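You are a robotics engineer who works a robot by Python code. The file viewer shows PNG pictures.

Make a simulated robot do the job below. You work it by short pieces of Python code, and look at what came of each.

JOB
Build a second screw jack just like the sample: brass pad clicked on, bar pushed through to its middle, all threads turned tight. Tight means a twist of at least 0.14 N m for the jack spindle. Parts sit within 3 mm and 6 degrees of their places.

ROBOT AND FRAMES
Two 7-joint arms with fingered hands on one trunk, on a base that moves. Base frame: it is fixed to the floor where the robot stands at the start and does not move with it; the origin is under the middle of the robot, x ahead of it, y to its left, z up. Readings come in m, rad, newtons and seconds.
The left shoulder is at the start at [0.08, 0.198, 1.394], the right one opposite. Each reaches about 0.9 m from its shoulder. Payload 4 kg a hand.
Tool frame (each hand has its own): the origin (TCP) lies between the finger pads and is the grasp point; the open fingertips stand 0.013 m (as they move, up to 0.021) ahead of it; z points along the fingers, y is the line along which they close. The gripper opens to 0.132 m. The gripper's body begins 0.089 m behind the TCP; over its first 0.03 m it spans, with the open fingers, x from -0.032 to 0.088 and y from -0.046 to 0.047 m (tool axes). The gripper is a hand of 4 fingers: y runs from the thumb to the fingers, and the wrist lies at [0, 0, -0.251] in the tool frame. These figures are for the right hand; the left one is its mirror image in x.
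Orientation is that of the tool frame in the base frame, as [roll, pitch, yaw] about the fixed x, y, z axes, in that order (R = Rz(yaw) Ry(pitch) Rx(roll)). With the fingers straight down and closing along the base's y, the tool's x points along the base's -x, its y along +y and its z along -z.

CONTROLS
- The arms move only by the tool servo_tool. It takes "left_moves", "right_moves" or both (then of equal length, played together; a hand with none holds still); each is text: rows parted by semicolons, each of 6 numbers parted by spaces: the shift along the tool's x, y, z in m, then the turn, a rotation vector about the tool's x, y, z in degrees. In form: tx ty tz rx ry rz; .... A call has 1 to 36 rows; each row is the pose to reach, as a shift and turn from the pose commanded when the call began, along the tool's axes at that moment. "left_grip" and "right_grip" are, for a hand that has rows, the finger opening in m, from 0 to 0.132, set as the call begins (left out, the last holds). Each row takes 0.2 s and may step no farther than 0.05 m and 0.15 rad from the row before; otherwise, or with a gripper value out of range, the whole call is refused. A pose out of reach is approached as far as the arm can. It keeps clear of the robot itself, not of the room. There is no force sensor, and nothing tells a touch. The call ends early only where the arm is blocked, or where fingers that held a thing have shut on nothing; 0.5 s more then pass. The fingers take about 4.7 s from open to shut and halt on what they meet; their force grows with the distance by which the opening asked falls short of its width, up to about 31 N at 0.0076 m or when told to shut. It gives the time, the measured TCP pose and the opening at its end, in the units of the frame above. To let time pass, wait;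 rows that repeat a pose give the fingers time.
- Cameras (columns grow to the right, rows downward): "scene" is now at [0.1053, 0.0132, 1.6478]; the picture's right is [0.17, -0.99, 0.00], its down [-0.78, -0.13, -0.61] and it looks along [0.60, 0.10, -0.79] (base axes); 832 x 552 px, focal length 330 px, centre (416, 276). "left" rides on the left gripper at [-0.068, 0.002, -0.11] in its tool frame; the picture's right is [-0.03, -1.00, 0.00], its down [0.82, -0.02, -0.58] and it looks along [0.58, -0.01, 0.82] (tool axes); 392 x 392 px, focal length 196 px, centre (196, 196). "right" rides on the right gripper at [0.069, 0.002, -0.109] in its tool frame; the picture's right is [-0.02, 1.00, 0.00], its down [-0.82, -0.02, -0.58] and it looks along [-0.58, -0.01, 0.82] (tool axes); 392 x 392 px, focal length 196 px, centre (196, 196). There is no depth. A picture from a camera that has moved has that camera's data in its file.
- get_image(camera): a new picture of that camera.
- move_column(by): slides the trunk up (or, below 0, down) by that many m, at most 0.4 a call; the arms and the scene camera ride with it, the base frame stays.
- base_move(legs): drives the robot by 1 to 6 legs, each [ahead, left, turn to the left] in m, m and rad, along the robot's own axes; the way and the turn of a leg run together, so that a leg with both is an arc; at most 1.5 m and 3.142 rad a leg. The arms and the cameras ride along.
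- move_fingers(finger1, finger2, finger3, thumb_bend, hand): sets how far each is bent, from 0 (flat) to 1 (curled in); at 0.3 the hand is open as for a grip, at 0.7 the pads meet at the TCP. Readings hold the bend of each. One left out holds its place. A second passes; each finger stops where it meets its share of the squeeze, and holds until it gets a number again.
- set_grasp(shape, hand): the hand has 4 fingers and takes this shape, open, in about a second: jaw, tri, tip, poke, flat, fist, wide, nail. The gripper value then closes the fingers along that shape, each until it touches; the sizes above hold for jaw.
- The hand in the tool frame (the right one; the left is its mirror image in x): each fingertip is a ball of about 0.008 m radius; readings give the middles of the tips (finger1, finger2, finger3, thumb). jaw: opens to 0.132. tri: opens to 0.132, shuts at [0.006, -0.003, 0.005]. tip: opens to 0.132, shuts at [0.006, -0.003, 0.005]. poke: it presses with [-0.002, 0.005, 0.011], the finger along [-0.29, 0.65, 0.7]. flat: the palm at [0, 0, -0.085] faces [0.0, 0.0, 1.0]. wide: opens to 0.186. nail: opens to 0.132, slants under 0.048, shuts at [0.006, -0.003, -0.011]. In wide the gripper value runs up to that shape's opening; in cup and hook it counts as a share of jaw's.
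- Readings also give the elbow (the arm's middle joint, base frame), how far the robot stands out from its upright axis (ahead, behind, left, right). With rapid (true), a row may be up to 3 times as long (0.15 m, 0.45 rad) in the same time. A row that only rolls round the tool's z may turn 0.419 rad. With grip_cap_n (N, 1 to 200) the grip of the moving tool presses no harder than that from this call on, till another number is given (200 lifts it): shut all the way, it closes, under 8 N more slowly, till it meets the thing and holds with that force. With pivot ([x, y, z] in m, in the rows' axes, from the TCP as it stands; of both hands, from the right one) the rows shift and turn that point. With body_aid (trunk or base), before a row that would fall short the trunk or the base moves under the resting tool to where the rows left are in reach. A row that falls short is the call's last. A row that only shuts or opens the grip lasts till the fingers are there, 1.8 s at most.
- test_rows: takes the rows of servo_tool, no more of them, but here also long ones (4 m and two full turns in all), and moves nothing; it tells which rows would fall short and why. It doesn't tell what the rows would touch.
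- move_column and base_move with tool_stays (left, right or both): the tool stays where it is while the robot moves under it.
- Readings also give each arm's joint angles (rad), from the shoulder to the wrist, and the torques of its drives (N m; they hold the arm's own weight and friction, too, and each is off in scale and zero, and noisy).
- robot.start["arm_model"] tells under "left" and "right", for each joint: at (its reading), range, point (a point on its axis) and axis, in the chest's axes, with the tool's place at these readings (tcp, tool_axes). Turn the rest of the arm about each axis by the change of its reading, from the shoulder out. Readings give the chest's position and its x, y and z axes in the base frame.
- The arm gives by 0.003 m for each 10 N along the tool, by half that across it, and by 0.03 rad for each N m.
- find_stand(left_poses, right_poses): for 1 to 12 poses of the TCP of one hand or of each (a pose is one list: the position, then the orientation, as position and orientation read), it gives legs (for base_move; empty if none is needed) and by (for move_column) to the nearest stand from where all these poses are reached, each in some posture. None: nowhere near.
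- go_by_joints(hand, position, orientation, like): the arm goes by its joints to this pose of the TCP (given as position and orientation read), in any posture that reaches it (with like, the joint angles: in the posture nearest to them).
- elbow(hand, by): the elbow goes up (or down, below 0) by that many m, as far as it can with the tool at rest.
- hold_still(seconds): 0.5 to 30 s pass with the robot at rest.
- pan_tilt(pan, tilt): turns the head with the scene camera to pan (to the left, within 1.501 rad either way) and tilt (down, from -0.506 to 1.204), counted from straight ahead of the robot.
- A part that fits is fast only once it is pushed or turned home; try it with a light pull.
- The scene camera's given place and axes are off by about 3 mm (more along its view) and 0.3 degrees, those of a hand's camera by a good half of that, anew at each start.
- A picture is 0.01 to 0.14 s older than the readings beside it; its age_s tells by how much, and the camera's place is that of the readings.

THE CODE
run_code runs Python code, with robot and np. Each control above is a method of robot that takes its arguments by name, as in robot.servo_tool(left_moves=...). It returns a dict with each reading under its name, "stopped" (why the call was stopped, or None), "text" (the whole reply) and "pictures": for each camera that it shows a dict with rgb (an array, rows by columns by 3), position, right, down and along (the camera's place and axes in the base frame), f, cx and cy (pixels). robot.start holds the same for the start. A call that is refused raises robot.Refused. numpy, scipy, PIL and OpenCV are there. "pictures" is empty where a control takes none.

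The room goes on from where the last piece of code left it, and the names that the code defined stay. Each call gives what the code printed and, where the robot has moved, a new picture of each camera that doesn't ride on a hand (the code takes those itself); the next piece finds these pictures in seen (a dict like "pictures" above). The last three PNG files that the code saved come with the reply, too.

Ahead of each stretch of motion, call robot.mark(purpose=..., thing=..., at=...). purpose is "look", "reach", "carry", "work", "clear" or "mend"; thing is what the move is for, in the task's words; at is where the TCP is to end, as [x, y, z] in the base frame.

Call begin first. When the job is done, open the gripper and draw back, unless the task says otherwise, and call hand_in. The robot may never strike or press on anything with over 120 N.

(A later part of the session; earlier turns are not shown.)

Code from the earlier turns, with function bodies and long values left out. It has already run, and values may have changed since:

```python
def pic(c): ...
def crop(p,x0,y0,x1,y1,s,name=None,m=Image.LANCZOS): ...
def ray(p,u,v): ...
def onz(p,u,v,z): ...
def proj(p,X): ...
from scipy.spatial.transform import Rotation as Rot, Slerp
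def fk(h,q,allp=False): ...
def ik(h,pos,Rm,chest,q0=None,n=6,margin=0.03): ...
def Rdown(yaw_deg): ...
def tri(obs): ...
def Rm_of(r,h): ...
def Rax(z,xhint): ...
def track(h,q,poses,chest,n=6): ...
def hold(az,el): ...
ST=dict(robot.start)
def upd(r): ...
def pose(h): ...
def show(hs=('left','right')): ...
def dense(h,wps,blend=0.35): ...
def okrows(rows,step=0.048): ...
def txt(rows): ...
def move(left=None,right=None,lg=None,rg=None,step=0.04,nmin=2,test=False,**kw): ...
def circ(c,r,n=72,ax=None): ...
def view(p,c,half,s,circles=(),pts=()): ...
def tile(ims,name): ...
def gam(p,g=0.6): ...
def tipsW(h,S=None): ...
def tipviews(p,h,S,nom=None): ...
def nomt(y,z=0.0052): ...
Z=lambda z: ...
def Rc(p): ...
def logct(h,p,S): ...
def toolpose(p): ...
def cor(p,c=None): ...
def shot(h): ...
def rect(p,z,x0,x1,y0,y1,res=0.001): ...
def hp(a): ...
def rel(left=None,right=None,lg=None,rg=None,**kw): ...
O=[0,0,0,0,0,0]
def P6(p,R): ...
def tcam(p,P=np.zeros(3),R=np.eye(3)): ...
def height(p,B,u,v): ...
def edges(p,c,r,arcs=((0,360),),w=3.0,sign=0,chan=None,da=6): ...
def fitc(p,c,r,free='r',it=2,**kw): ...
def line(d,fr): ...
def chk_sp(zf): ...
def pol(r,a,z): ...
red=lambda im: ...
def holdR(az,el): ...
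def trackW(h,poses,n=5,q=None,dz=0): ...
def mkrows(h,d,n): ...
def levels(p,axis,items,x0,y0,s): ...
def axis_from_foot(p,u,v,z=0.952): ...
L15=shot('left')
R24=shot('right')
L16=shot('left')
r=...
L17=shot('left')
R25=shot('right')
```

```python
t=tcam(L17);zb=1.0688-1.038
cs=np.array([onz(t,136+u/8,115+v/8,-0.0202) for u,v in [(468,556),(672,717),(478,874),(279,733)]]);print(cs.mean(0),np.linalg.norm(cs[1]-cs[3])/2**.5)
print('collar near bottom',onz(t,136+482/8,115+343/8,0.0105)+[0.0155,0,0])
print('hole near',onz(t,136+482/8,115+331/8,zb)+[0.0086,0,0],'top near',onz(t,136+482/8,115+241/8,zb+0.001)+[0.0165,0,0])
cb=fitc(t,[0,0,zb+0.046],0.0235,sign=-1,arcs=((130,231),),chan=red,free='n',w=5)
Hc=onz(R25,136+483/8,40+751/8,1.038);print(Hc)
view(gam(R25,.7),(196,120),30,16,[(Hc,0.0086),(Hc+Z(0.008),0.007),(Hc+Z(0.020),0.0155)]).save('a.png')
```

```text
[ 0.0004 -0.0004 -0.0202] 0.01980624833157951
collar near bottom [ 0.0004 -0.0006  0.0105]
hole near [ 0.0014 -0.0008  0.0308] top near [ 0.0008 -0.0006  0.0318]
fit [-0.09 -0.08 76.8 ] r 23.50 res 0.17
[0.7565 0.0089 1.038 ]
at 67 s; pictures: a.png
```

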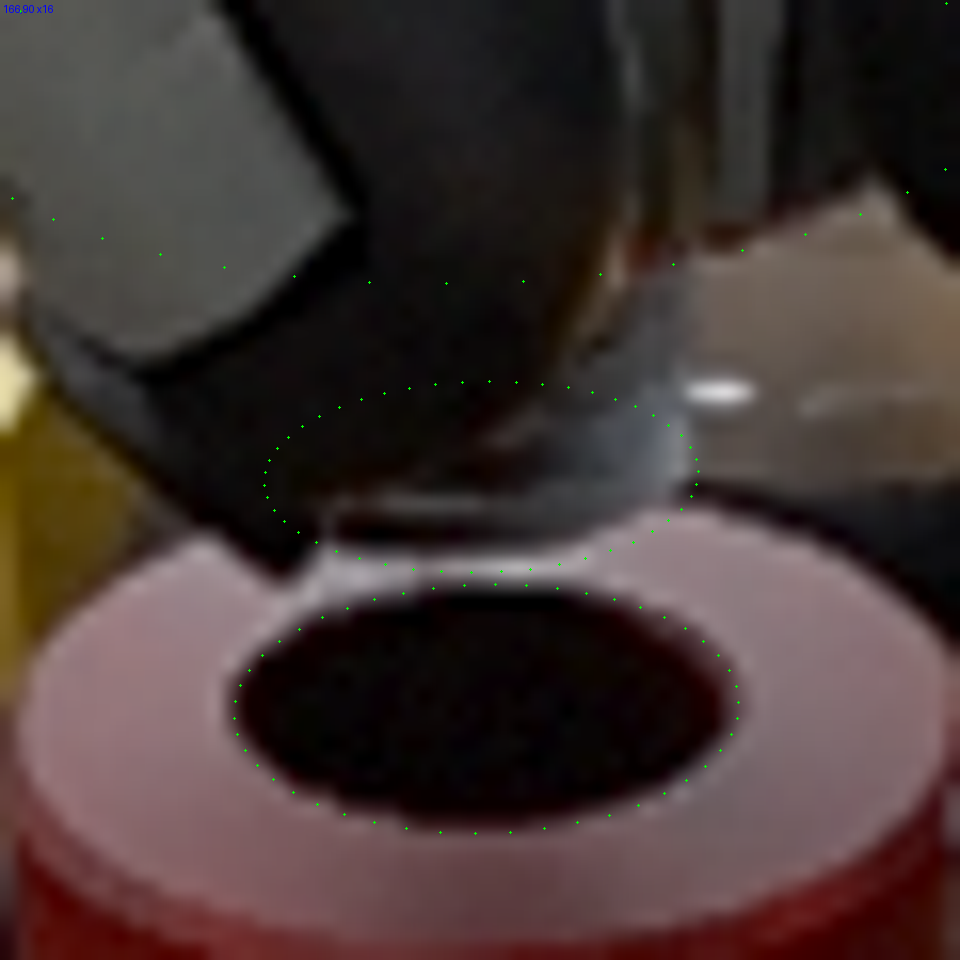

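```python
r=rel(left=[[0.0002,0,z,0,0,0] for z in (0.005,0.010,0.013,0.015)])
def look(name='a.png',gaps=(0,0.004,0.008)):
    l=shot('left');p=shot('right');print(toolpose(l)[0],toolpose(p)[0])
    q=tcam(p,*toolpose(R25))
    tile([view(gam(l,.7),(196,175),60,4),view(gam(q,.6),(196,120),45,9,[(Hc+Z(g),0.0155) for g in gaps])],name);return l,q
L18,R26=look()
```

```text
t 68.5 stopped None chest [0.3003, -0.1543, 1.3826]
left [0.7576, 0.0085, 1.058] [179.5  -0.1 123.6] w 0.0091 q [-0.382, -0.162, 1.447, 0.756, 1.932, 2.759, 2.644] 
   tq [-1.32, 8.28, 8.34, 2.74, 0.59, 0.35, -0.09] el [0.4665, 0.0417, 1.2042] 
   tips [[-0.0173, 0.0104, 0.0035], [0.0175, 0.0082, 0.0045], [0.018, -0.0075, 0.0041], [-0.0186, -0.0112, 0.0036]] [0.69, 0.7, 0.7, 0.67]
[0.757  0.0075 1.0574] [0.7569 0.0067 1.0062]
at 69 s; pictures: scene, a.png
```

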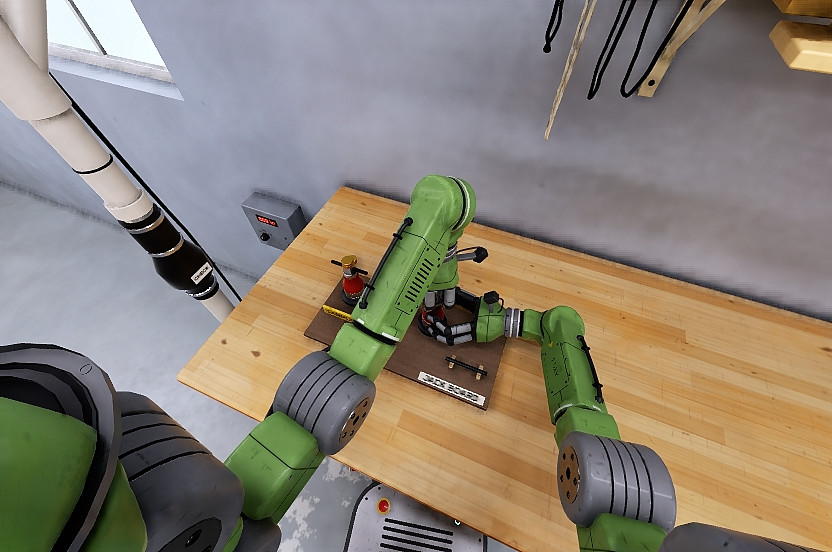

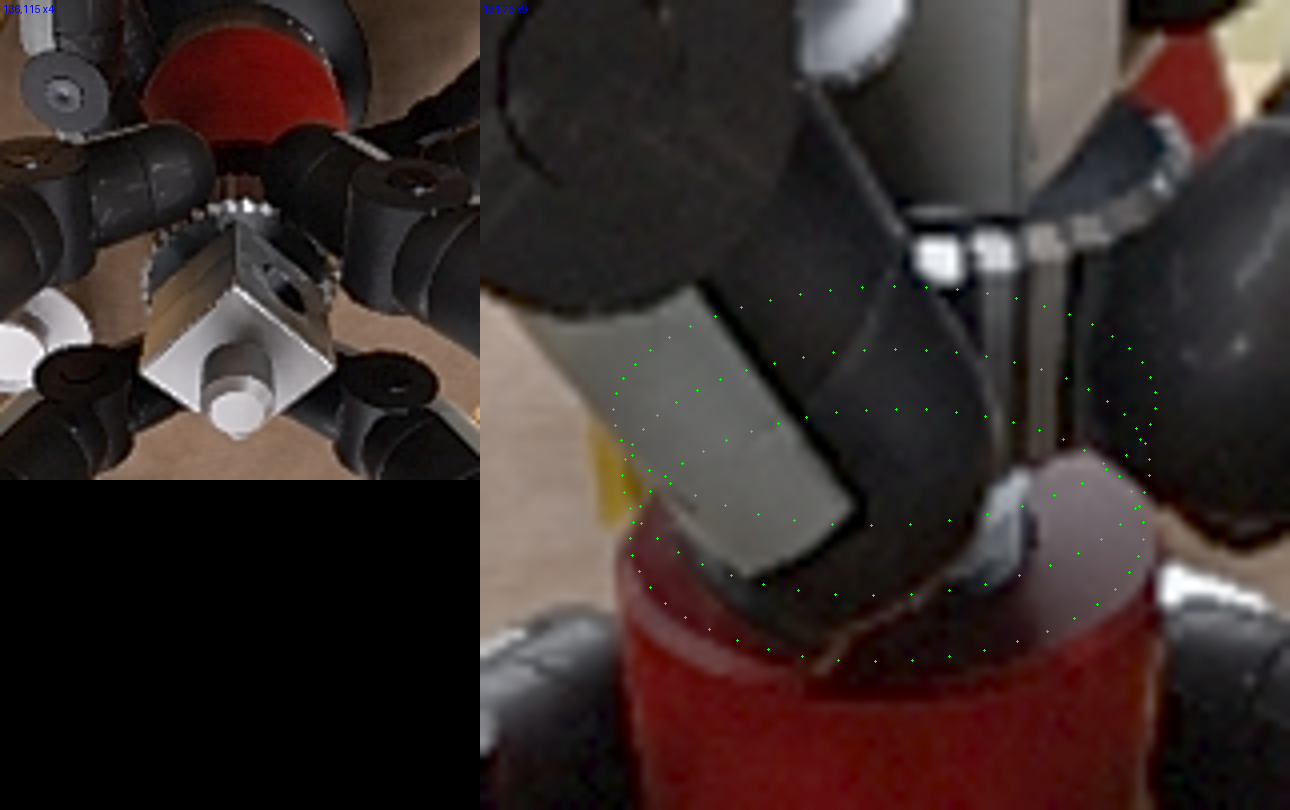

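```python
robot.mark(purpose='work',thing='jack spindle: screw into the body',at=[0.7565,0.008,1.05])
def turn(deg,dz=0,per=20,dx=0,dy=0):
    n=int(np.ceil(abs(deg)/per)); return [[dx*k/n,dy*k/n,dz*k/n,0,0,deg*k/n] for k in range(1,n+1)]
r=rel(left=turn(160,0.0))
L19,R27=look()
```

```text
t 70.6 stopped None chest [0.2991, -0.1539, 1.3824]
left [0.7574, 0.0068, 1.0579] [-179.6    0.2  -36.1] w 0.0092 q [-0.382, -0.19, 1.578, 0.592, 2.068, 2.604, -0.01] 
   tq [0.65, 8.76, 9.22, 3.67, -0.66, -0.62, -0.17] el [0.4635, 0.0404, 1.2232] 
   tips [[-0.0173, 0.0104, 0.0035], [0.0175, 0.0082, 0.0045], [0.018, -0.0075, 0.0041], [-0.0186, -0.0112, 0.0036]] [0.69, 0.7, 0.7, 0.67]
[0.756  0.0061 1.0573] [0.757  0.0067 1.0062]
at 71 s; pictures: scene, a.png
```

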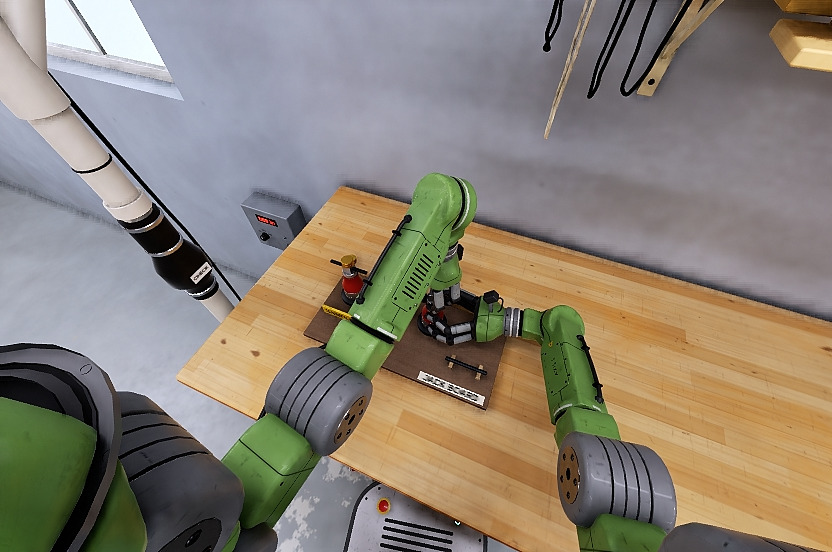

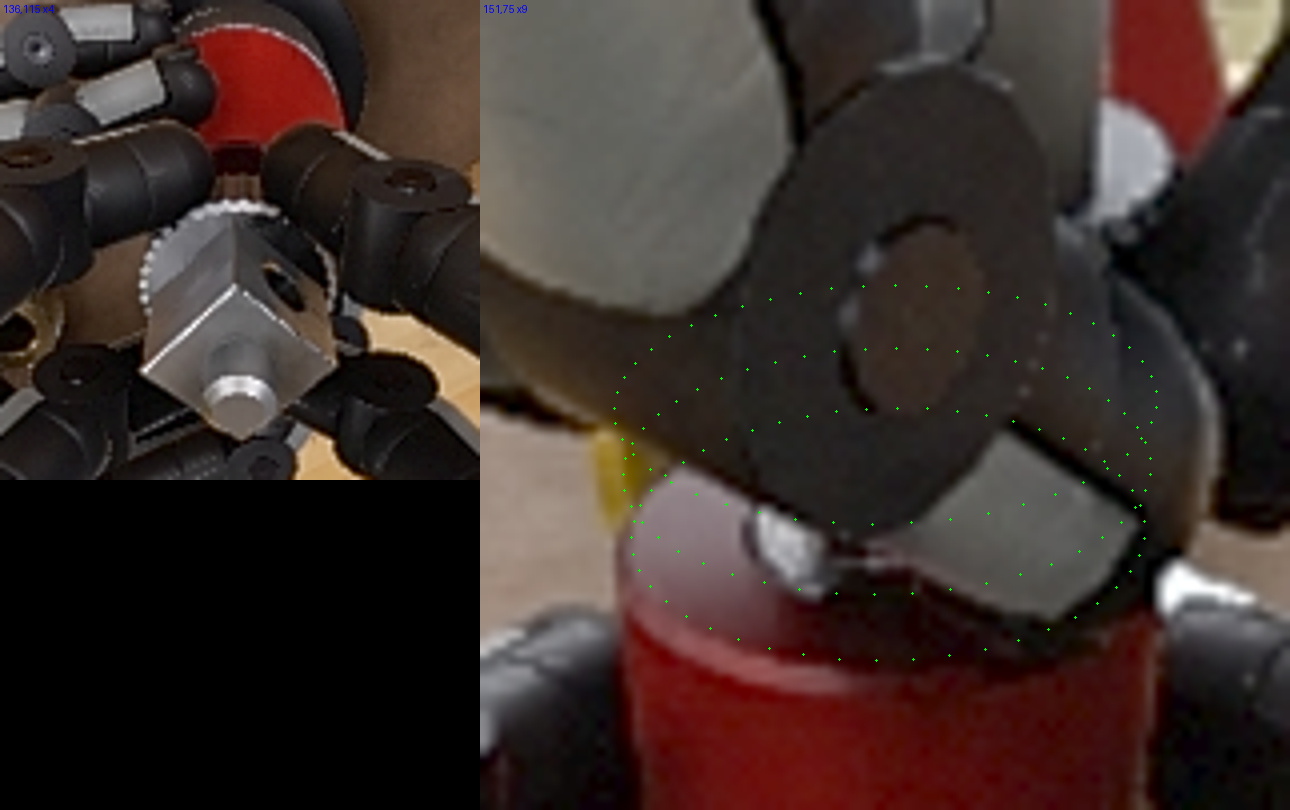

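```python
def turnp(deg,e,dz=0,per=20,shift=(0,0)):
    n=int(np.ceil(abs(deg)/per));out=[];e=np.r_[e,0]
    for k in range(1,n+1):
        th=deg*k/n;d=e-Rot.from_euler('z',th,degrees=True).apply(e)+np.r_[shift,0]*min(1,k/2);out.append([d[0],d[1],dz*k/n,0,0,th])
    return out
E=np.array([-0.001,-0.0005])
r=rel(left=turnp(162,E,0.0,shift=-E*0.9))
L20,R28=look()
```

```text
t 73.0 stopped None chest [0.3009, -0.1534, 1.3805]
left [0.7568, 0.0087, 1.0568] [179.9   0.3 162. ] w 0.0093 q [-0.379, -0.22, 1.689, 0.461, 2.159, 2.494, -2.749] 
   tq [-0.12, 9.4, 9.5, 3.99, 0.11, -0.22, -0.11] el [0.4565, 0.0444, 1.2345] 
   tips [[-0.0173, 0.0104, 0.0035], [0.0175, 0.0082, 0.0045], [0.018, -0.0075, 0.0041], [-0.0186, -0.0112, 0.0036]] [0.69, 0.7, 0.7, 0.67]
[0.7558 0.0075 1.0565] [0.7568 0.0066 1.0061]
at 73 s; pictures: scene, a.png
```

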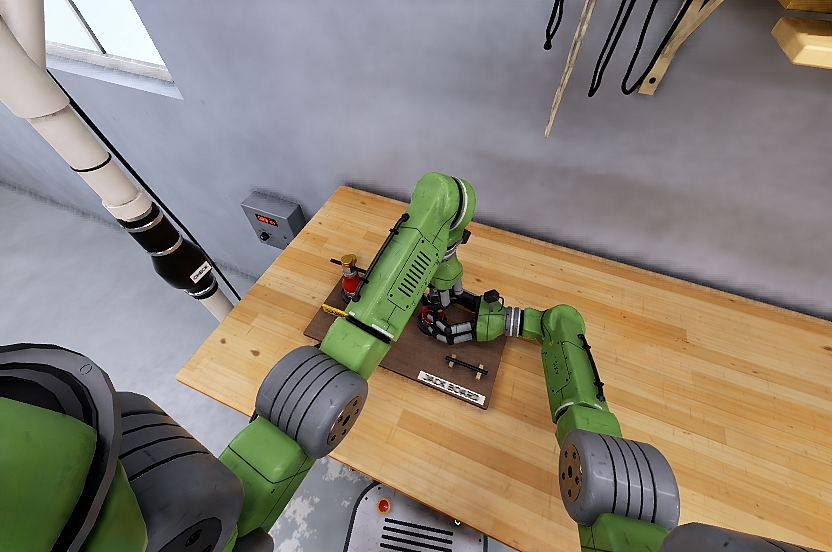

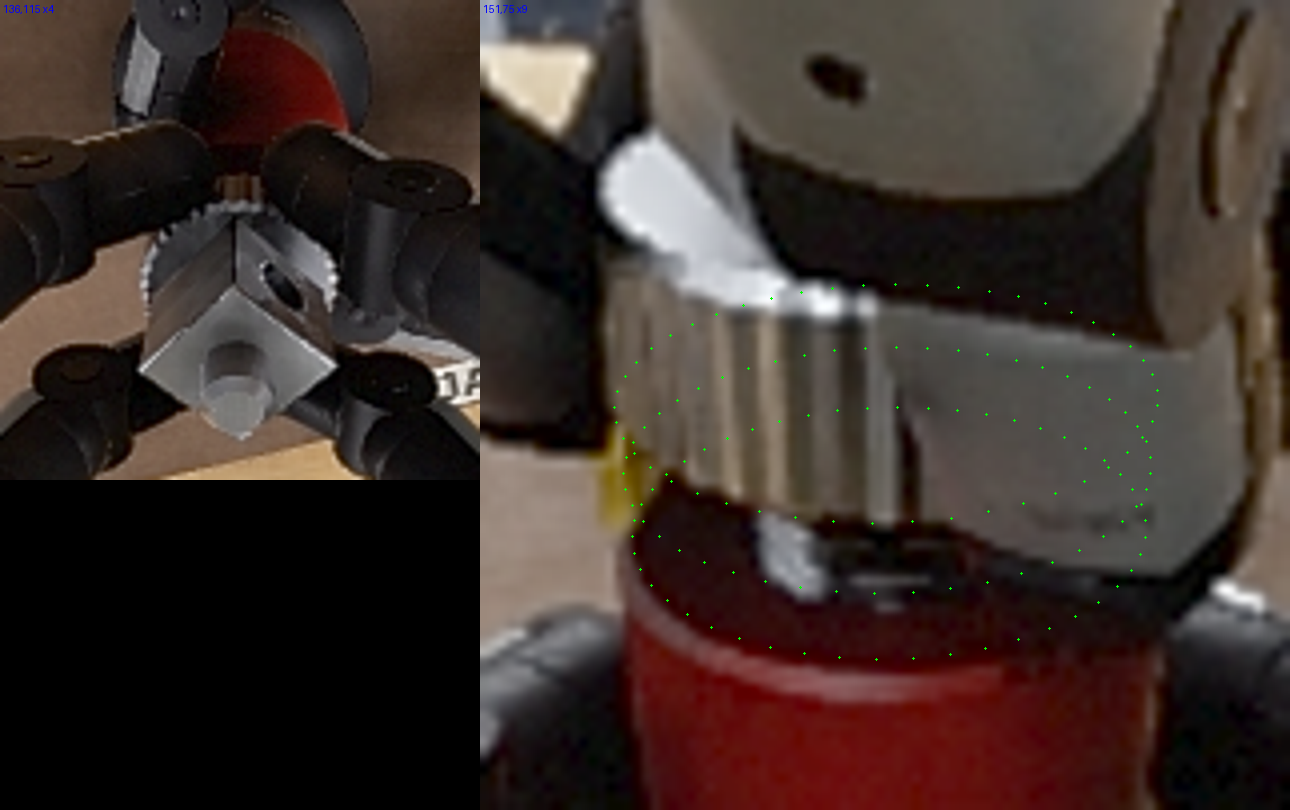

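```python
r=rel(left=[[0,0,-z,0,0,0] for z in (0.003,0.005)])
L21,R29=look()
```

```text
t 73.9 stopped None chest [0.3007, -0.1535, 1.3759]
left [0.7567, 0.0086, 1.0559] [180.   -0.1 162. ] w 0.0092 q [-0.377, -0.209, 1.658, 0.51, 2.107, 2.562, -2.805] 
   tq [0.13, 11.88, 13.2, 6.49, -0.19, -0.34, -0.09] el [0.4564, 0.0406, 1.229] 
   tips [[-0.0173, 0.0104, 0.0035], [0.0175, 0.0082, 0.0045], [0.018, -0.0075, 0.0041], [-0.0186, -0.0112, 0.0036]] [0.69, 0.7, 0.7, 0.67]
[0.7559 0.0069 1.0578] [0.757  0.0068 1.006 ]
at 74 s; pictures: scene, a.png
```

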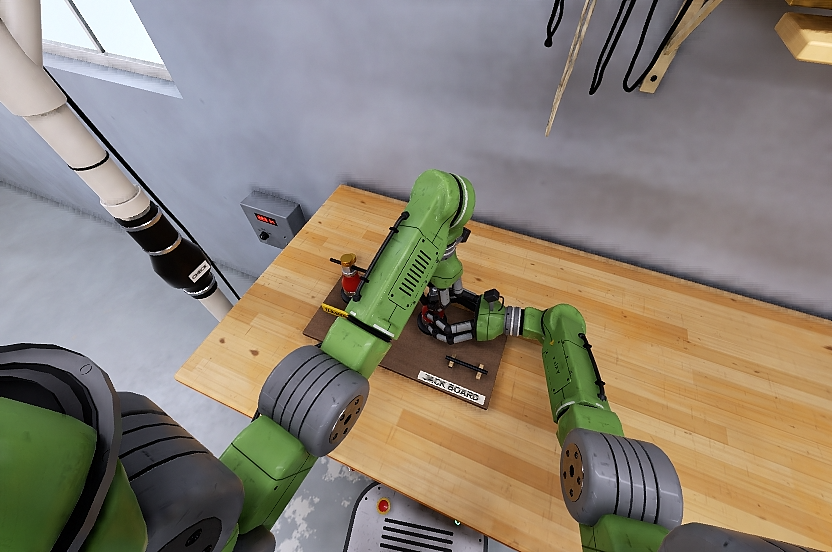

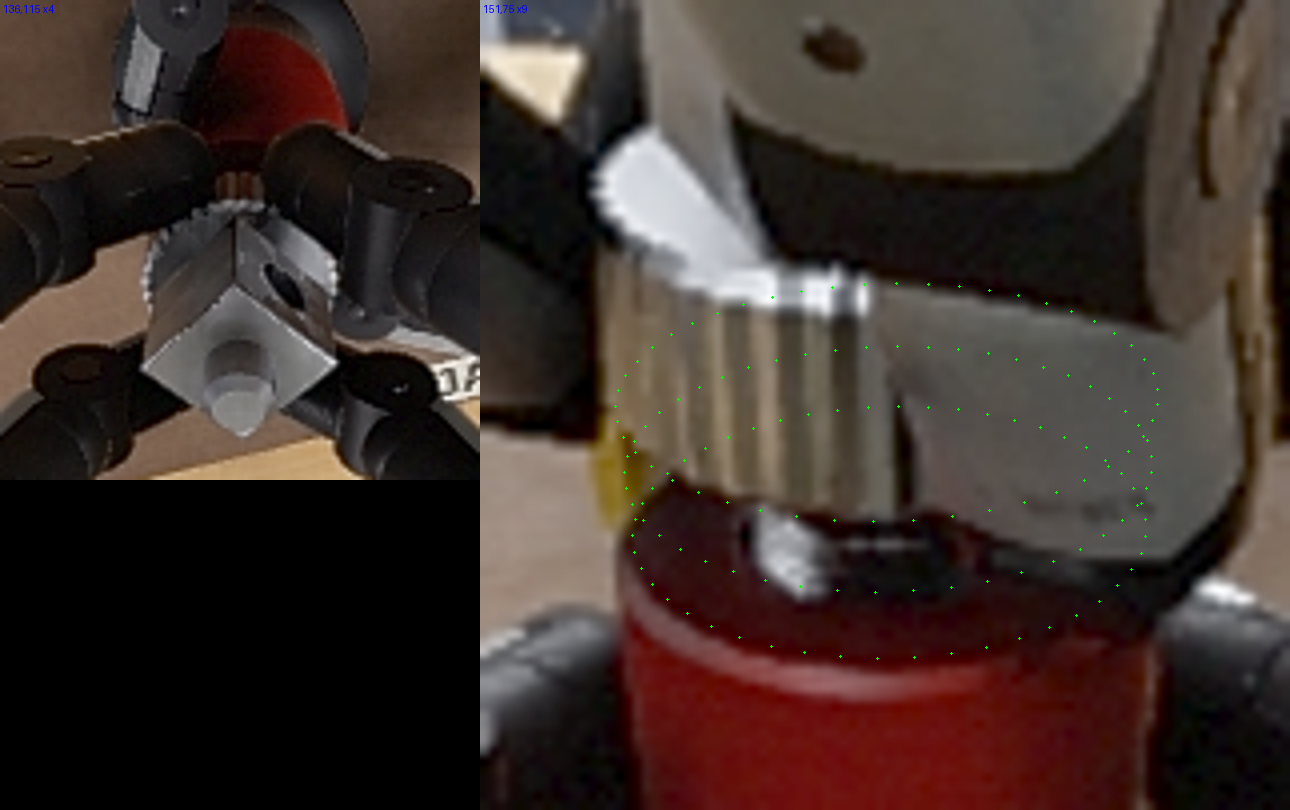

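```python
r=rel(left=[[0,0,0,0,0,0]]*2,lg=0.025)
r=upd(robot.move_column(by=0.04,tool_stays='both'));show();print(r['text'][:150])
L22,R30=look()
crop(gam(R30,.8),0,0,392,392,2.5,'r.png')
```

```text
t 75.4 stopped None chest [0.3004, -0.1533, 1.376]
left [0.7549, 0.0096, 1.0576] [180.   -0.2 162. ] w 0.025 q [-0.379, -0.208, 1.662, 0.506, 2.105, 2.566, -2.806] 
   tq [0.16, 11.31, 12.13, 5.53, -0.01, -0.09, -0.1] el [0.4592, 0.0438, 1.2272] 
   tips [[-0.0172, 0.0203, 0.0051], [0.0179, 0.0217, 0.0052], [0.0182, -0.0211, 0.005], [-0.018, -0.0216, 0.0045]] [0.62, 0.62, 0.62, 0.63]
t 77.6 stopped None chest [0.2995, -0.1541, 1.3843]
left [0.7559, 0.008, 1.0556] [180.   -0.1 162. ] w 0.0247 q [-0.379, -0.215, 1.642, 0.515, 2.133, 2.531, -2.779] 
   tq [-0.17, 11.68, 12.23, 5.23, 0.0, -0.11, -0.16] el [0.4569, 0.0437, 1.232] 
   tips [[-0.0172, 0.0203, 0.0051], [0.0179, 0.0217, 0.0052], [0.018, -0.0209, 0.005], [-0.018, -0.0196, 0.0053]] [0.62, 0.62, 0.62, 0.63]
right [0.7562, 0.0061, 1.0046] [178.7 -79.5 101.2] w 0.0346 q [0.037, -0.356, 1.531, 0.023, 1.962, -1.754, 0.176] 
   tq [0.05, 6.71, 11.86, 5.11, 0.53, 0.29, -0.06] el [0.535, -0.2974, 1.1989] 
   tips [[0.0183, 0.0217, 0.0047], [-0.0179, 0.0288, 0.0041], [-0.0182, -0.028, 0.0044], [0.0194, -0.0211, 0.0036]] [0.62, 0.57, 0.58, 0.61]
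t: 77.6
left_position: [0.7559, 0.008, 1.0556]
left_orientation: [3.141, -0.001, 2.828]
left_width: 0.0247
left_shape: jaw
left_bend: [0.62, 0.62, 0.6
[0.7562 0.0066 1.0561] [0.7569 0.007  1.0057]
at 78 s; pictures: scene, a.png, r.png
```

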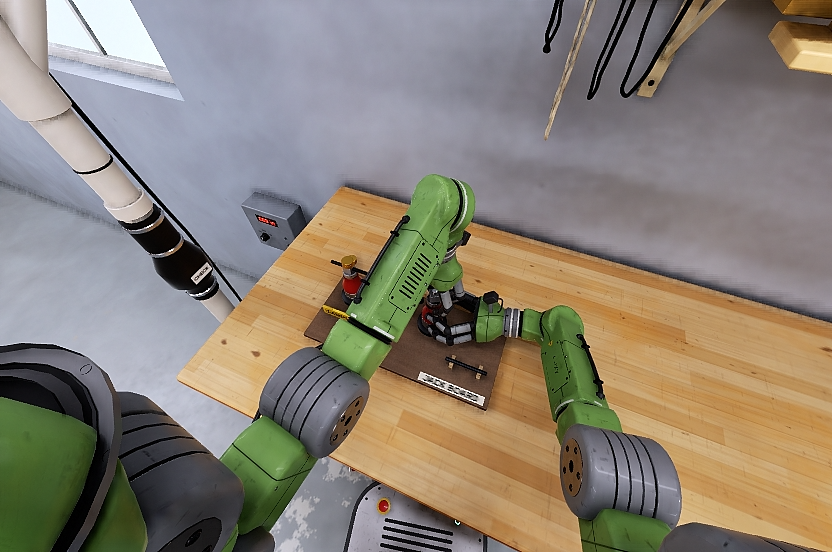

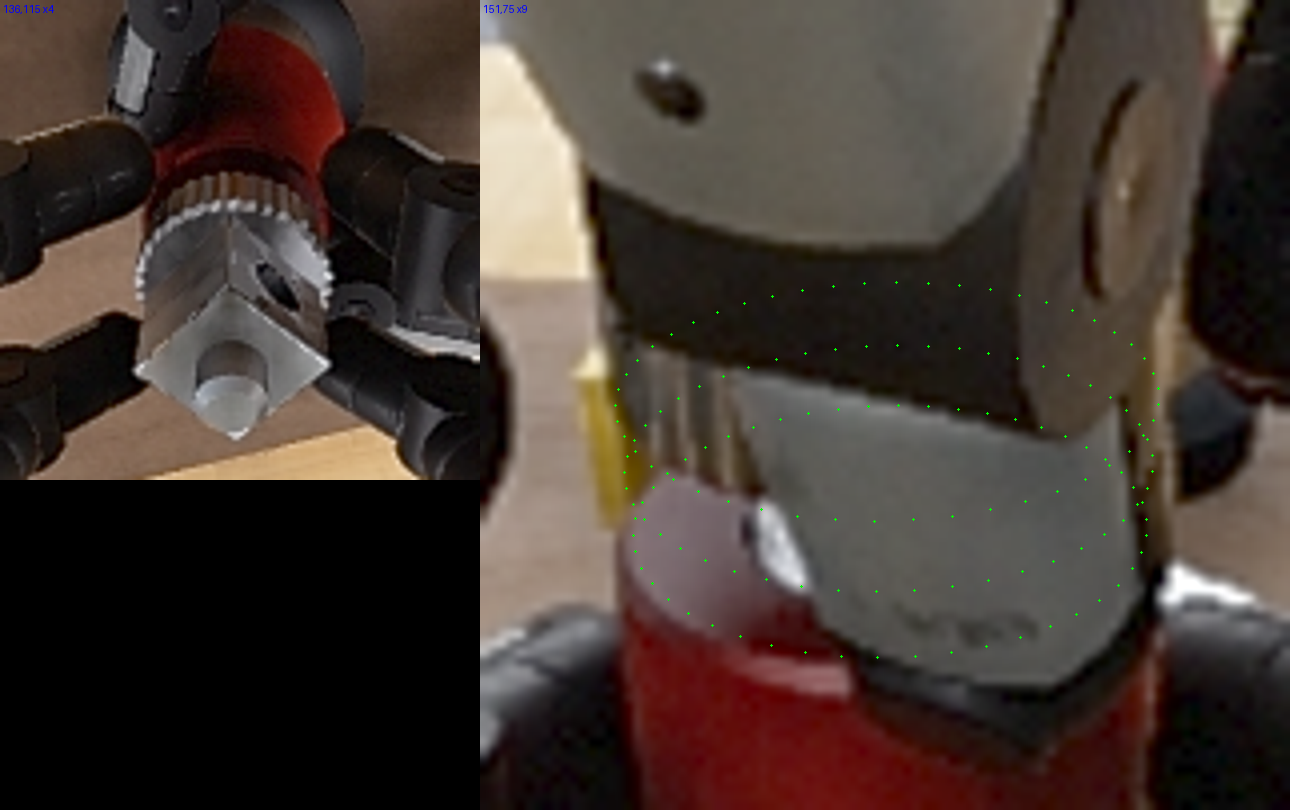

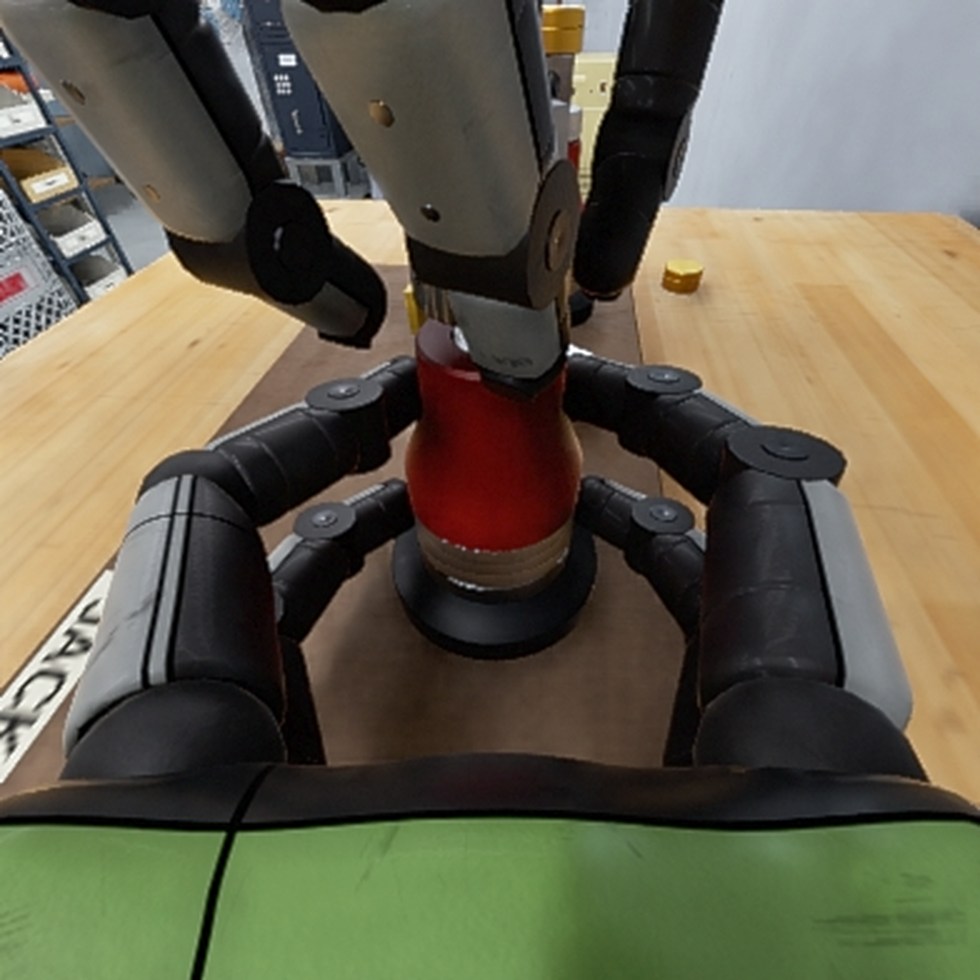

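```python
print(r['text'].split('right_elbow')[1][:700])
r=rel(left=turnp(-324,np.array([-0.0008,0.0]),-0.0005,per=22))
L23,R31=look('a.png')
t=tcam(L23);c=fitc(t,[0,0,-0.0005],0.0155,sign=-1,arcs=((95,265),))
```

```text
: [0.535, -0.2974, 1.1989]
right hand out of reach, approached as far as the arm can: row 1
trunk travel left (down, up): [-0.793, 0.047]
robot x, y, heading: [0.2977, -0.1532, 0.263]
stands out: [0.57, 0.275, 0.285, 0.275]
chest position: [0.2995, -0.1541, 1.3843]
chest axes: [[0.9656, 0.2601, -0.0015], [-0.2601, 0.9656, 0.0004], [0.0016, 0.0, 1.0]]
head pan, tilt: [0.169, 0.916]
t 81.3 stopped None chest [0.3, -0.1533, 1.3855]
left [0.7564, 0.008, 1.056] [180.   -0.2 126.2] w 0.0248 q [-0.379, -0.147, 1.393, 0.805, 1.885, 2.819, 2.632] 
   tq [-0.48, 11.94, 11.73, 4.81, -0.03, 0.02, -0.15] el [0.4674, 0.0405, 1.1969] 
   tips [[-0.0172, 0.0203, 0.0051], [0.0179, 0.0217, 0.0052], [0.018, -0.0209, 0.005], [-0.018, -0.0196, 0.0053]] [0.62, 0.62, 0.62, 0.63]
[0.757  0.0074 1.0568] [0.7569 0.0071 1.0056]
fit [ 0.02  0.48 -0.5 ] r 14.97 res 0.22
at 81 s; pictures: scene, a.png
```

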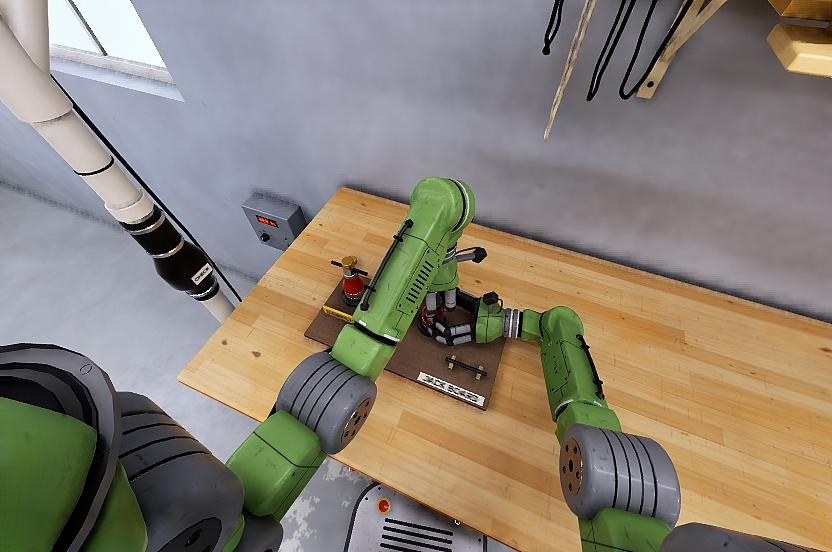

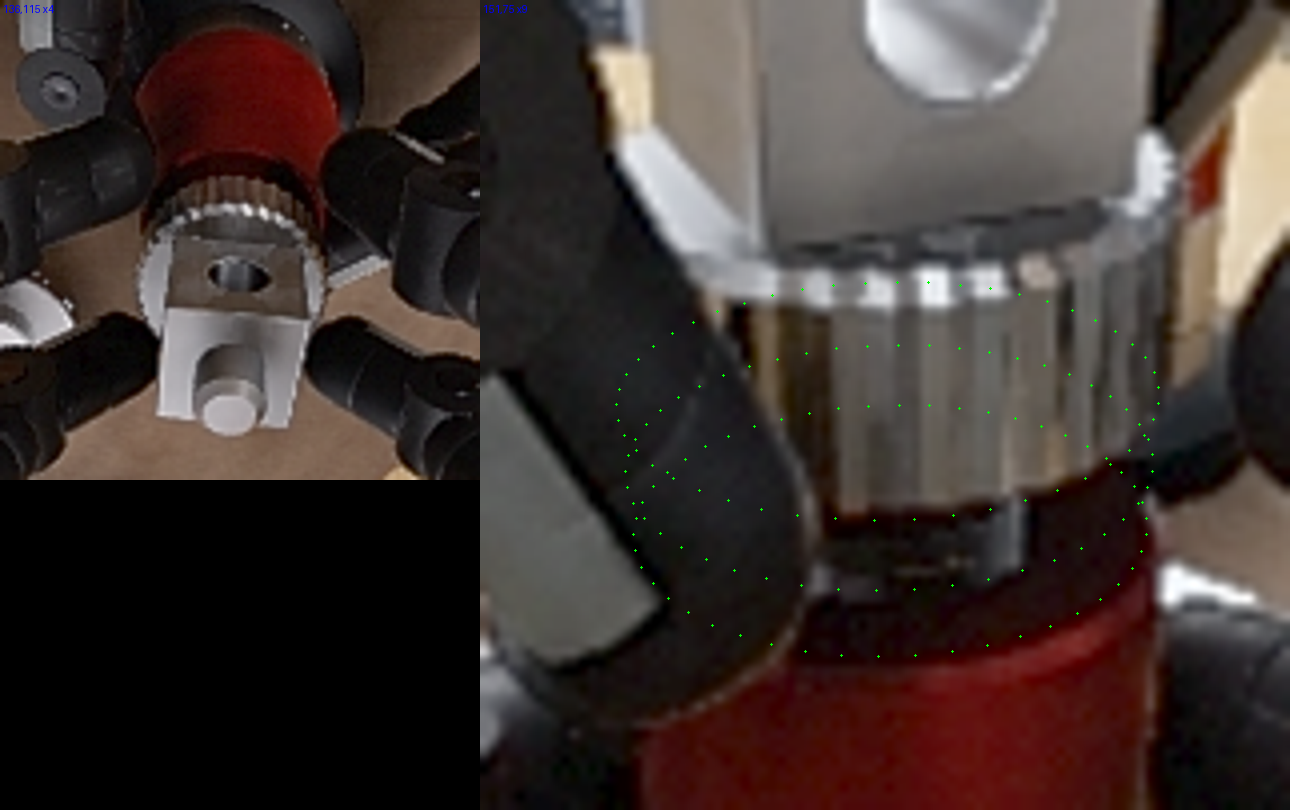

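```python
r=rel(left=[[-0.0002,0.0006,0,0,0,0]]*3,lg=0.0)
r=rel(left=turnp(326,np.array([-0.0008,-0.0002]),0.0038,per=20))
L24,R32=look('a.png')
```

```text
t 82.9 stopped None chest [0.3005, -0.1534, 1.3854]
left [0.7566, 0.009, 1.0567] [-180.    -0.1  126.1] w 0.0082 q [-0.379, -0.147, 1.391, 0.805, 1.885, 2.819, 2.63] 
   tq [-0.41, 12.29, 13.26, 5.49, -0.15, -0.16, -0.12] el [0.4674, 0.0405, 1.1969] 
   tips [[-0.0181, 0.0122, 0.0051], [0.0184, 0.0102, 0.0031], [0.0178, -0.0112, 0.0044], [-0.0192, -0.0098, 0.0045]] [0.68, 0.69, 0.69, 0.68]
t 86.8 stopped None chest [0.3003, -0.154, 1.3804]
left [0.7555, 0.0086, 1.0548] [179.9   0.  159.6] w 0.0078 q [-0.379, -0.209, 1.618, 0.545, 2.117, 2.548, -2.834] 
   tq [0.08, 9.62, 10.0, 3.8, -0.06, -0.06, -0.16] el [0.4589, 0.0436, 1.2247] 
   tips [[-0.0178, 0.0115, 0.0038], [0.0178, 0.0091, 0.0031], [0.0176, -0.0093, 0.0036], [-0.02, -0.0092, 0.0043]] [0.69, 0.7, 0.7, 0.68]
[0.756  0.0072 1.0531] [0.7577 0.0068 1.0043]
at 87 s; pictures: scene, a.png
```

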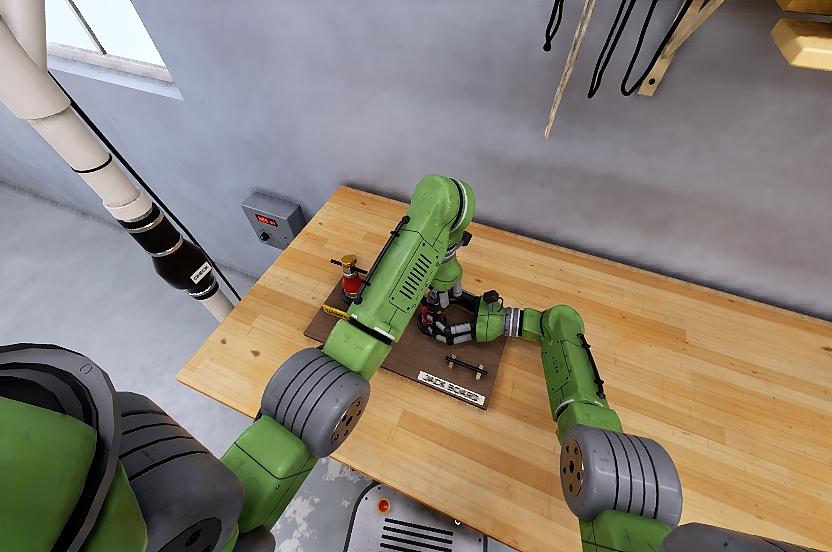

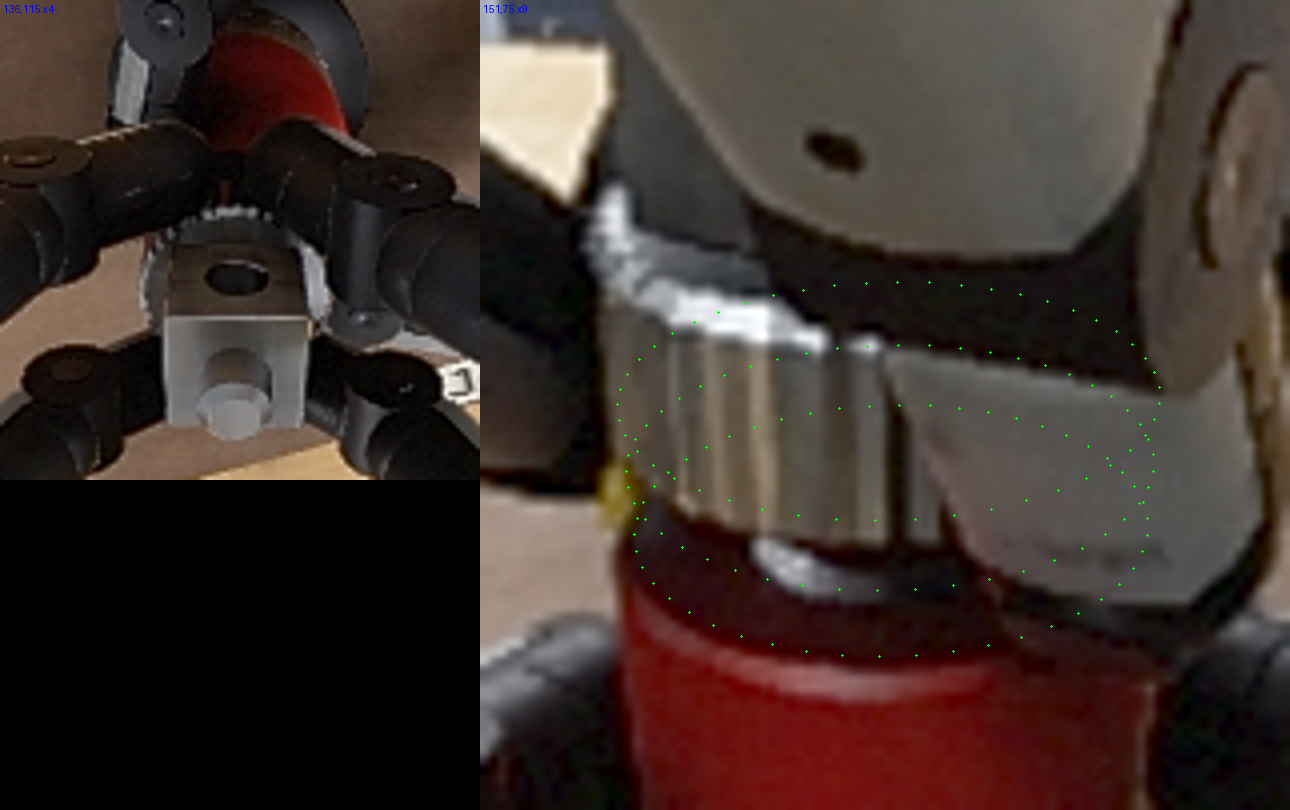

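```python
EE=np.array([-0.0008,-0.0002])
def cycle(up,back=326,fwd=326,dz=0.0024):
    rel(left=[[0,0,-up,0,0,0]]*2,lg=0.025)
    rel(left=turnp(-back,EE,0,per=23))
    a=look('a.png')
    rel(left=[O],lg=0.0)
    if ST['left_width']>0.012: rel(left=[O]*2)
    rel(left=turnp(fwd,EE,dz,per=21))
    return a,look('b.png')
c3=cycle(0.002)
```

```text
t 87.7 stopped None chest [0.3005, -0.1538, 1.3804]
left [0.7538, 0.0086, 1.0536] [180.   -0.1 159.9] w 0.0265 q [-0.38, -0.216, 1.625, 0.546, 2.114, 2.552, -2.831] 
   tq [-0.16, 11.77, 12.4, 5.29, -0.01, -0.09, -0.08] el [0.4561, 0.0445, 1.2275] 
   tips [[-0.0189, 0.0218, 0.0052], [0.0182, 0.0219, 0.0056], [0.0178, -0.0211, 0.0058], [-0.018, -0.0223, 0.0053]] [0.62, 0.62, 0.62, 0.62]
t 91.3 stopped None chest [0.3002, -0.1521, 1.3858]
left [0.7561, 0.0081, 1.0551] [-179.8   -0.1  126.3] w 0.0254 q [-0.375, -0.145, 1.377, 0.817, 1.876, 2.831, 2.621] 
   tq [-0.77, 12.07, 11.7, 5.28, -0.04, -0.04, -0.16] el [0.4683, 0.042, 1.2008] 
   tips [[-0.0175, 0.0212, 0.0053], [0.0181, 0.0205, 0.0048], [0.0178, -0.0211, 0.0058], [-0.0185, -0.0211, 0.0045]] [0.62, 0.63, 0.62, 0.63]
[0.7557 0.0087 1.0556] [0.7577 0.0068 1.0042]
t 93.0 stopped None chest [0.3004, -0.1518, 1.3857]
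left [0.7563, 0.0093, 1.0545] [-179.8   -0.1  126.1] w 0.0104 q [-0.375, -0.145, 1.375, 0.82, 1.878, 2.829, 2.62] 
   tq [-1.12, 12.3, 12.74, 6.19, 0.4, 0.26, -0.09] el [0.4672, 0.0411, 1.1972] 
   tips [[-0.0182, 0.0133, 0.0034], [0.0176, 0.0072, 0.0046], [0.0183, -0.0068, 0.0041], [-0.0183, -0.0127, 0.0045]] [0.67, 0.71, 0.71, 0.66]
t 97.0 stopped None chest [0.3011, -0.1521, 1.3801]
left [0.7554, 0.0082, 1.0532] [-180.    -0.1  159.9] w 0.0096 q [-0.379, -0.208, 1.613, 0.553, 2.107, 2.564, -2.843] 
   tq [-0.69, 12.6, 12.56, 5.99, 0.21, -0.1, -0.05] el [0.4615, 0.0406, 1.223] 
   tips [[-0.0182, 0.0133, 0.0034], [0.0184, 0.0052, 0.0032], [0.0181, -0.0078, 0.0035], [-0.0194, -0.0127, 0.004]] [0.68, 0.71, 0.71, 0.66]
[0.7547 0.0071 1.0535] [0.758  0.0067 1.0044]
at 97 s; pictures: scene, a.png, b.png
```

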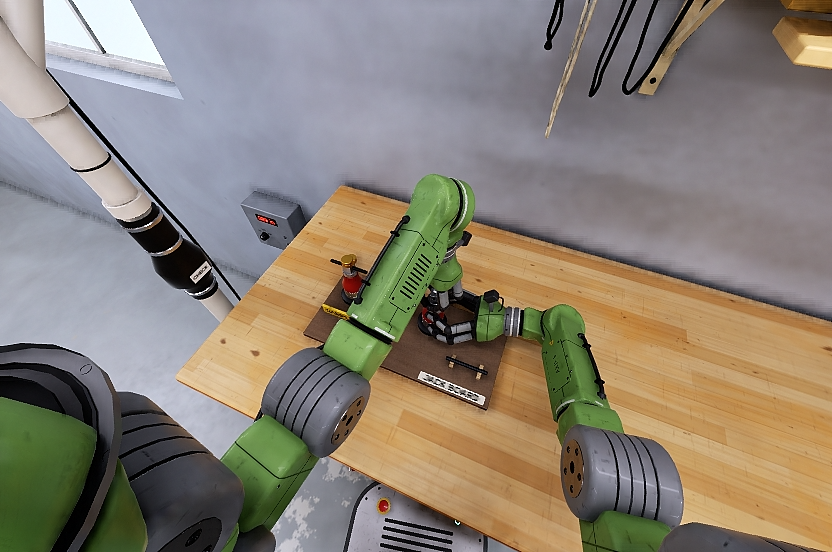

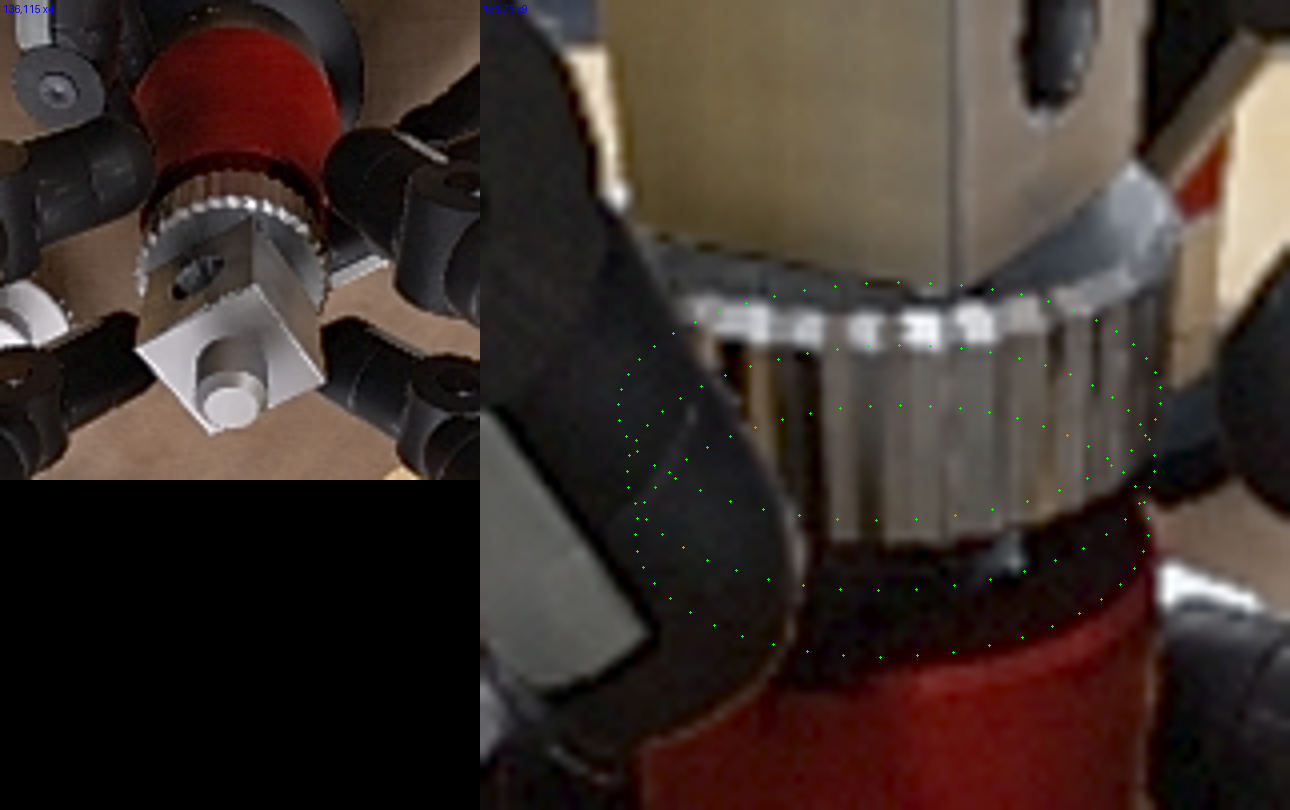

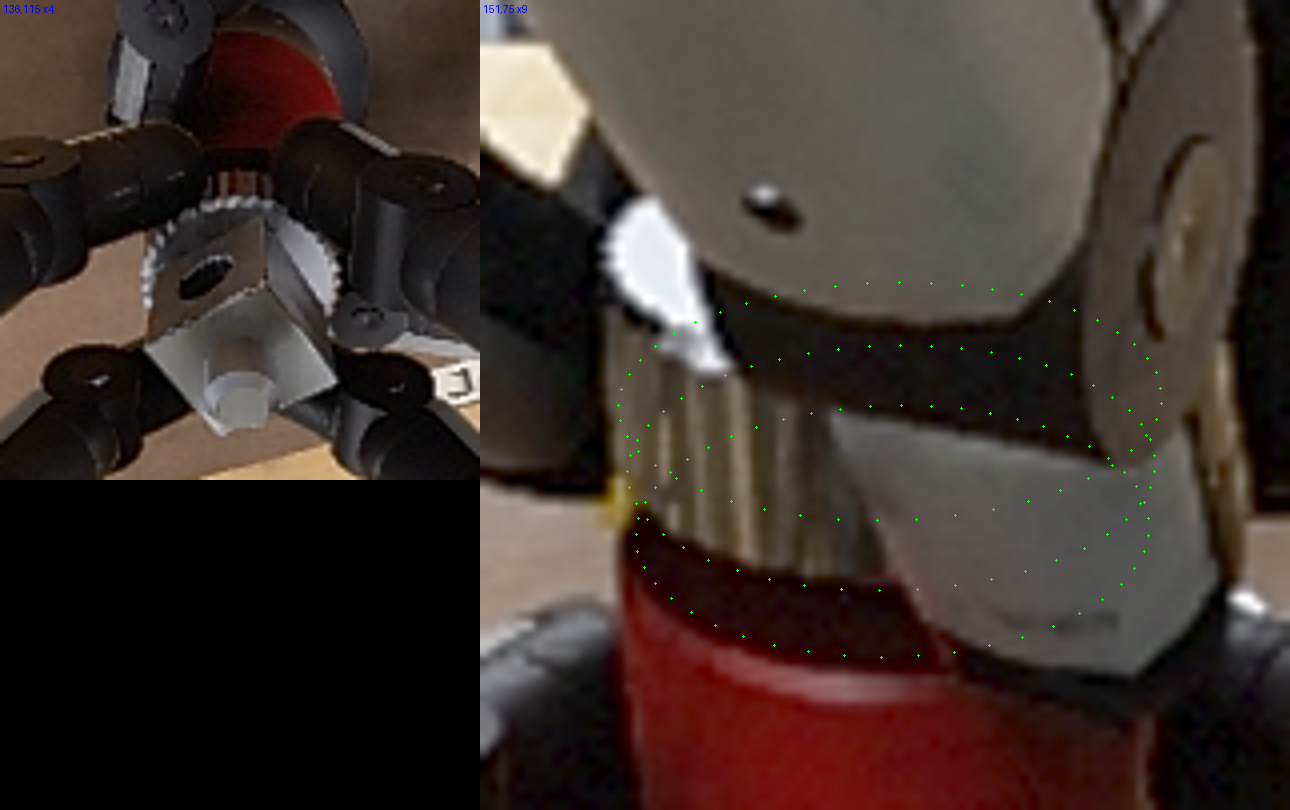

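```python
def cycle(up,back=326,fwd=326,dz=0.0024,sh=(0,0)):
    rel(left=[[sh[0],sh[1],-up,0,0,0]],lg=0.025)
    if ST['left_width']<0.02: rel(left=[O])
    rel(left=turnp(-back,EE,0,per=23))
    a=look('a.png')
    rel(left=[O],lg=0.0)
    if ST['left_width']>0.012: rel(left=[O]*2)
    rel(left=turnp(fwd,EE,dz,per=21))
    return a,look('b.png',gaps=(0,0.002,0.004))
c4=cycle(0.0,sh=(-0.0007,-0.0002))
```

```text
t 98.0 stopped None chest [0.3011, -0.1525, 1.3802]
left [0.7559, 0.0078, 1.0532] [-180.    -0.1  159.9] w 0.0262 q [-0.379, -0.202, 1.614, 0.546, 2.105, 2.566, -2.843] 
   tq [-0.37, 10.91, 12.07, 5.48, 0.02, -0.09, -0.15] el [0.461, 0.0425, 1.2209] 
   tips [[-0.0183, 0.0212, 0.005], [0.0185, 0.0212, 0.0045], [0.0177, -0.0206, 0.0051], [-0.019, -0.0205, 0.0055]] [0.62, 0.62, 0.62, 0.62]
t 101.4 stopped None chest [0.3006, -0.1529, 1.3844]
left [0.7571, 0.0079, 1.0536] [-179.9    0.   126.1] w 0.0256 q [-0.379, -0.154, 1.408, 0.782, 1.93, 2.772, 2.676] 
   tq [-0.1, 10.97, 11.93, 5.74, -0.03, 0.0, -0.12] el [0.4675, 0.0406, 1.1999] 
   tips [[-0.0183, 0.0212, 0.005], [0.0185, 0.0212, 0.0045], [0.0177, -0.0206, 0.0051], [-0.019, -0.0205, 0.0055]] [0.62, 0.62, 0.62, 0.62]
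[0.758  0.0061 1.0533] [0.758  0.0066 1.0043]
t 102.8 stopped None chest [0.3007, -0.1528, 1.3844]
left [0.7569, 0.0088, 1.0514] [-180.    -0.1  125.8] w 0.0076 q [-0.379, -0.155, 1.407, 0.784, 1.932, 2.768, 2.672] 
   tq [-0.09, 11.48, 12.29, 5.8, 0.15, -0.09, -0.14] el [0.47, 0.0415, 1.2007] 
   tips [[-0.0185, 0.012, 0.0055], [0.0175, 0.0107, 0.0048], [0.0183, -0.011, 0.0053], [-0.0188, -0.0105, 0.0052]] [0.68, 0.68, 0.68, 0.68]
t 106.5 stopped None chest [0.3004, -0.1536, 1.3808]
left [0.7558, 0.0088, 1.049] [180.   -0.2 159.8] w 0.0072 q [-0.38, -0.215, 1.634, 0.515, 2.143, 2.513, -2.8] 
   tq [-0.11, 11.86, 11.89, 5.34, 0.11, -0.21, -0.27] el [0.4595, 0.0431, 1.2273] 
   tips [[-0.0185, 0.012, 0.0055], [0.0177, 0.0045, 0.0025], [0.0186, -0.0096, 0.0044], [-0.0214, -0.0095, 0.0034]] [0.67, 0.72, 0.69, 0.68]
[0.7571 0.0079 1.0506] [0.7576 0.006  1.0039]
at 106 s; pictures: scene, a.png, b.png
```

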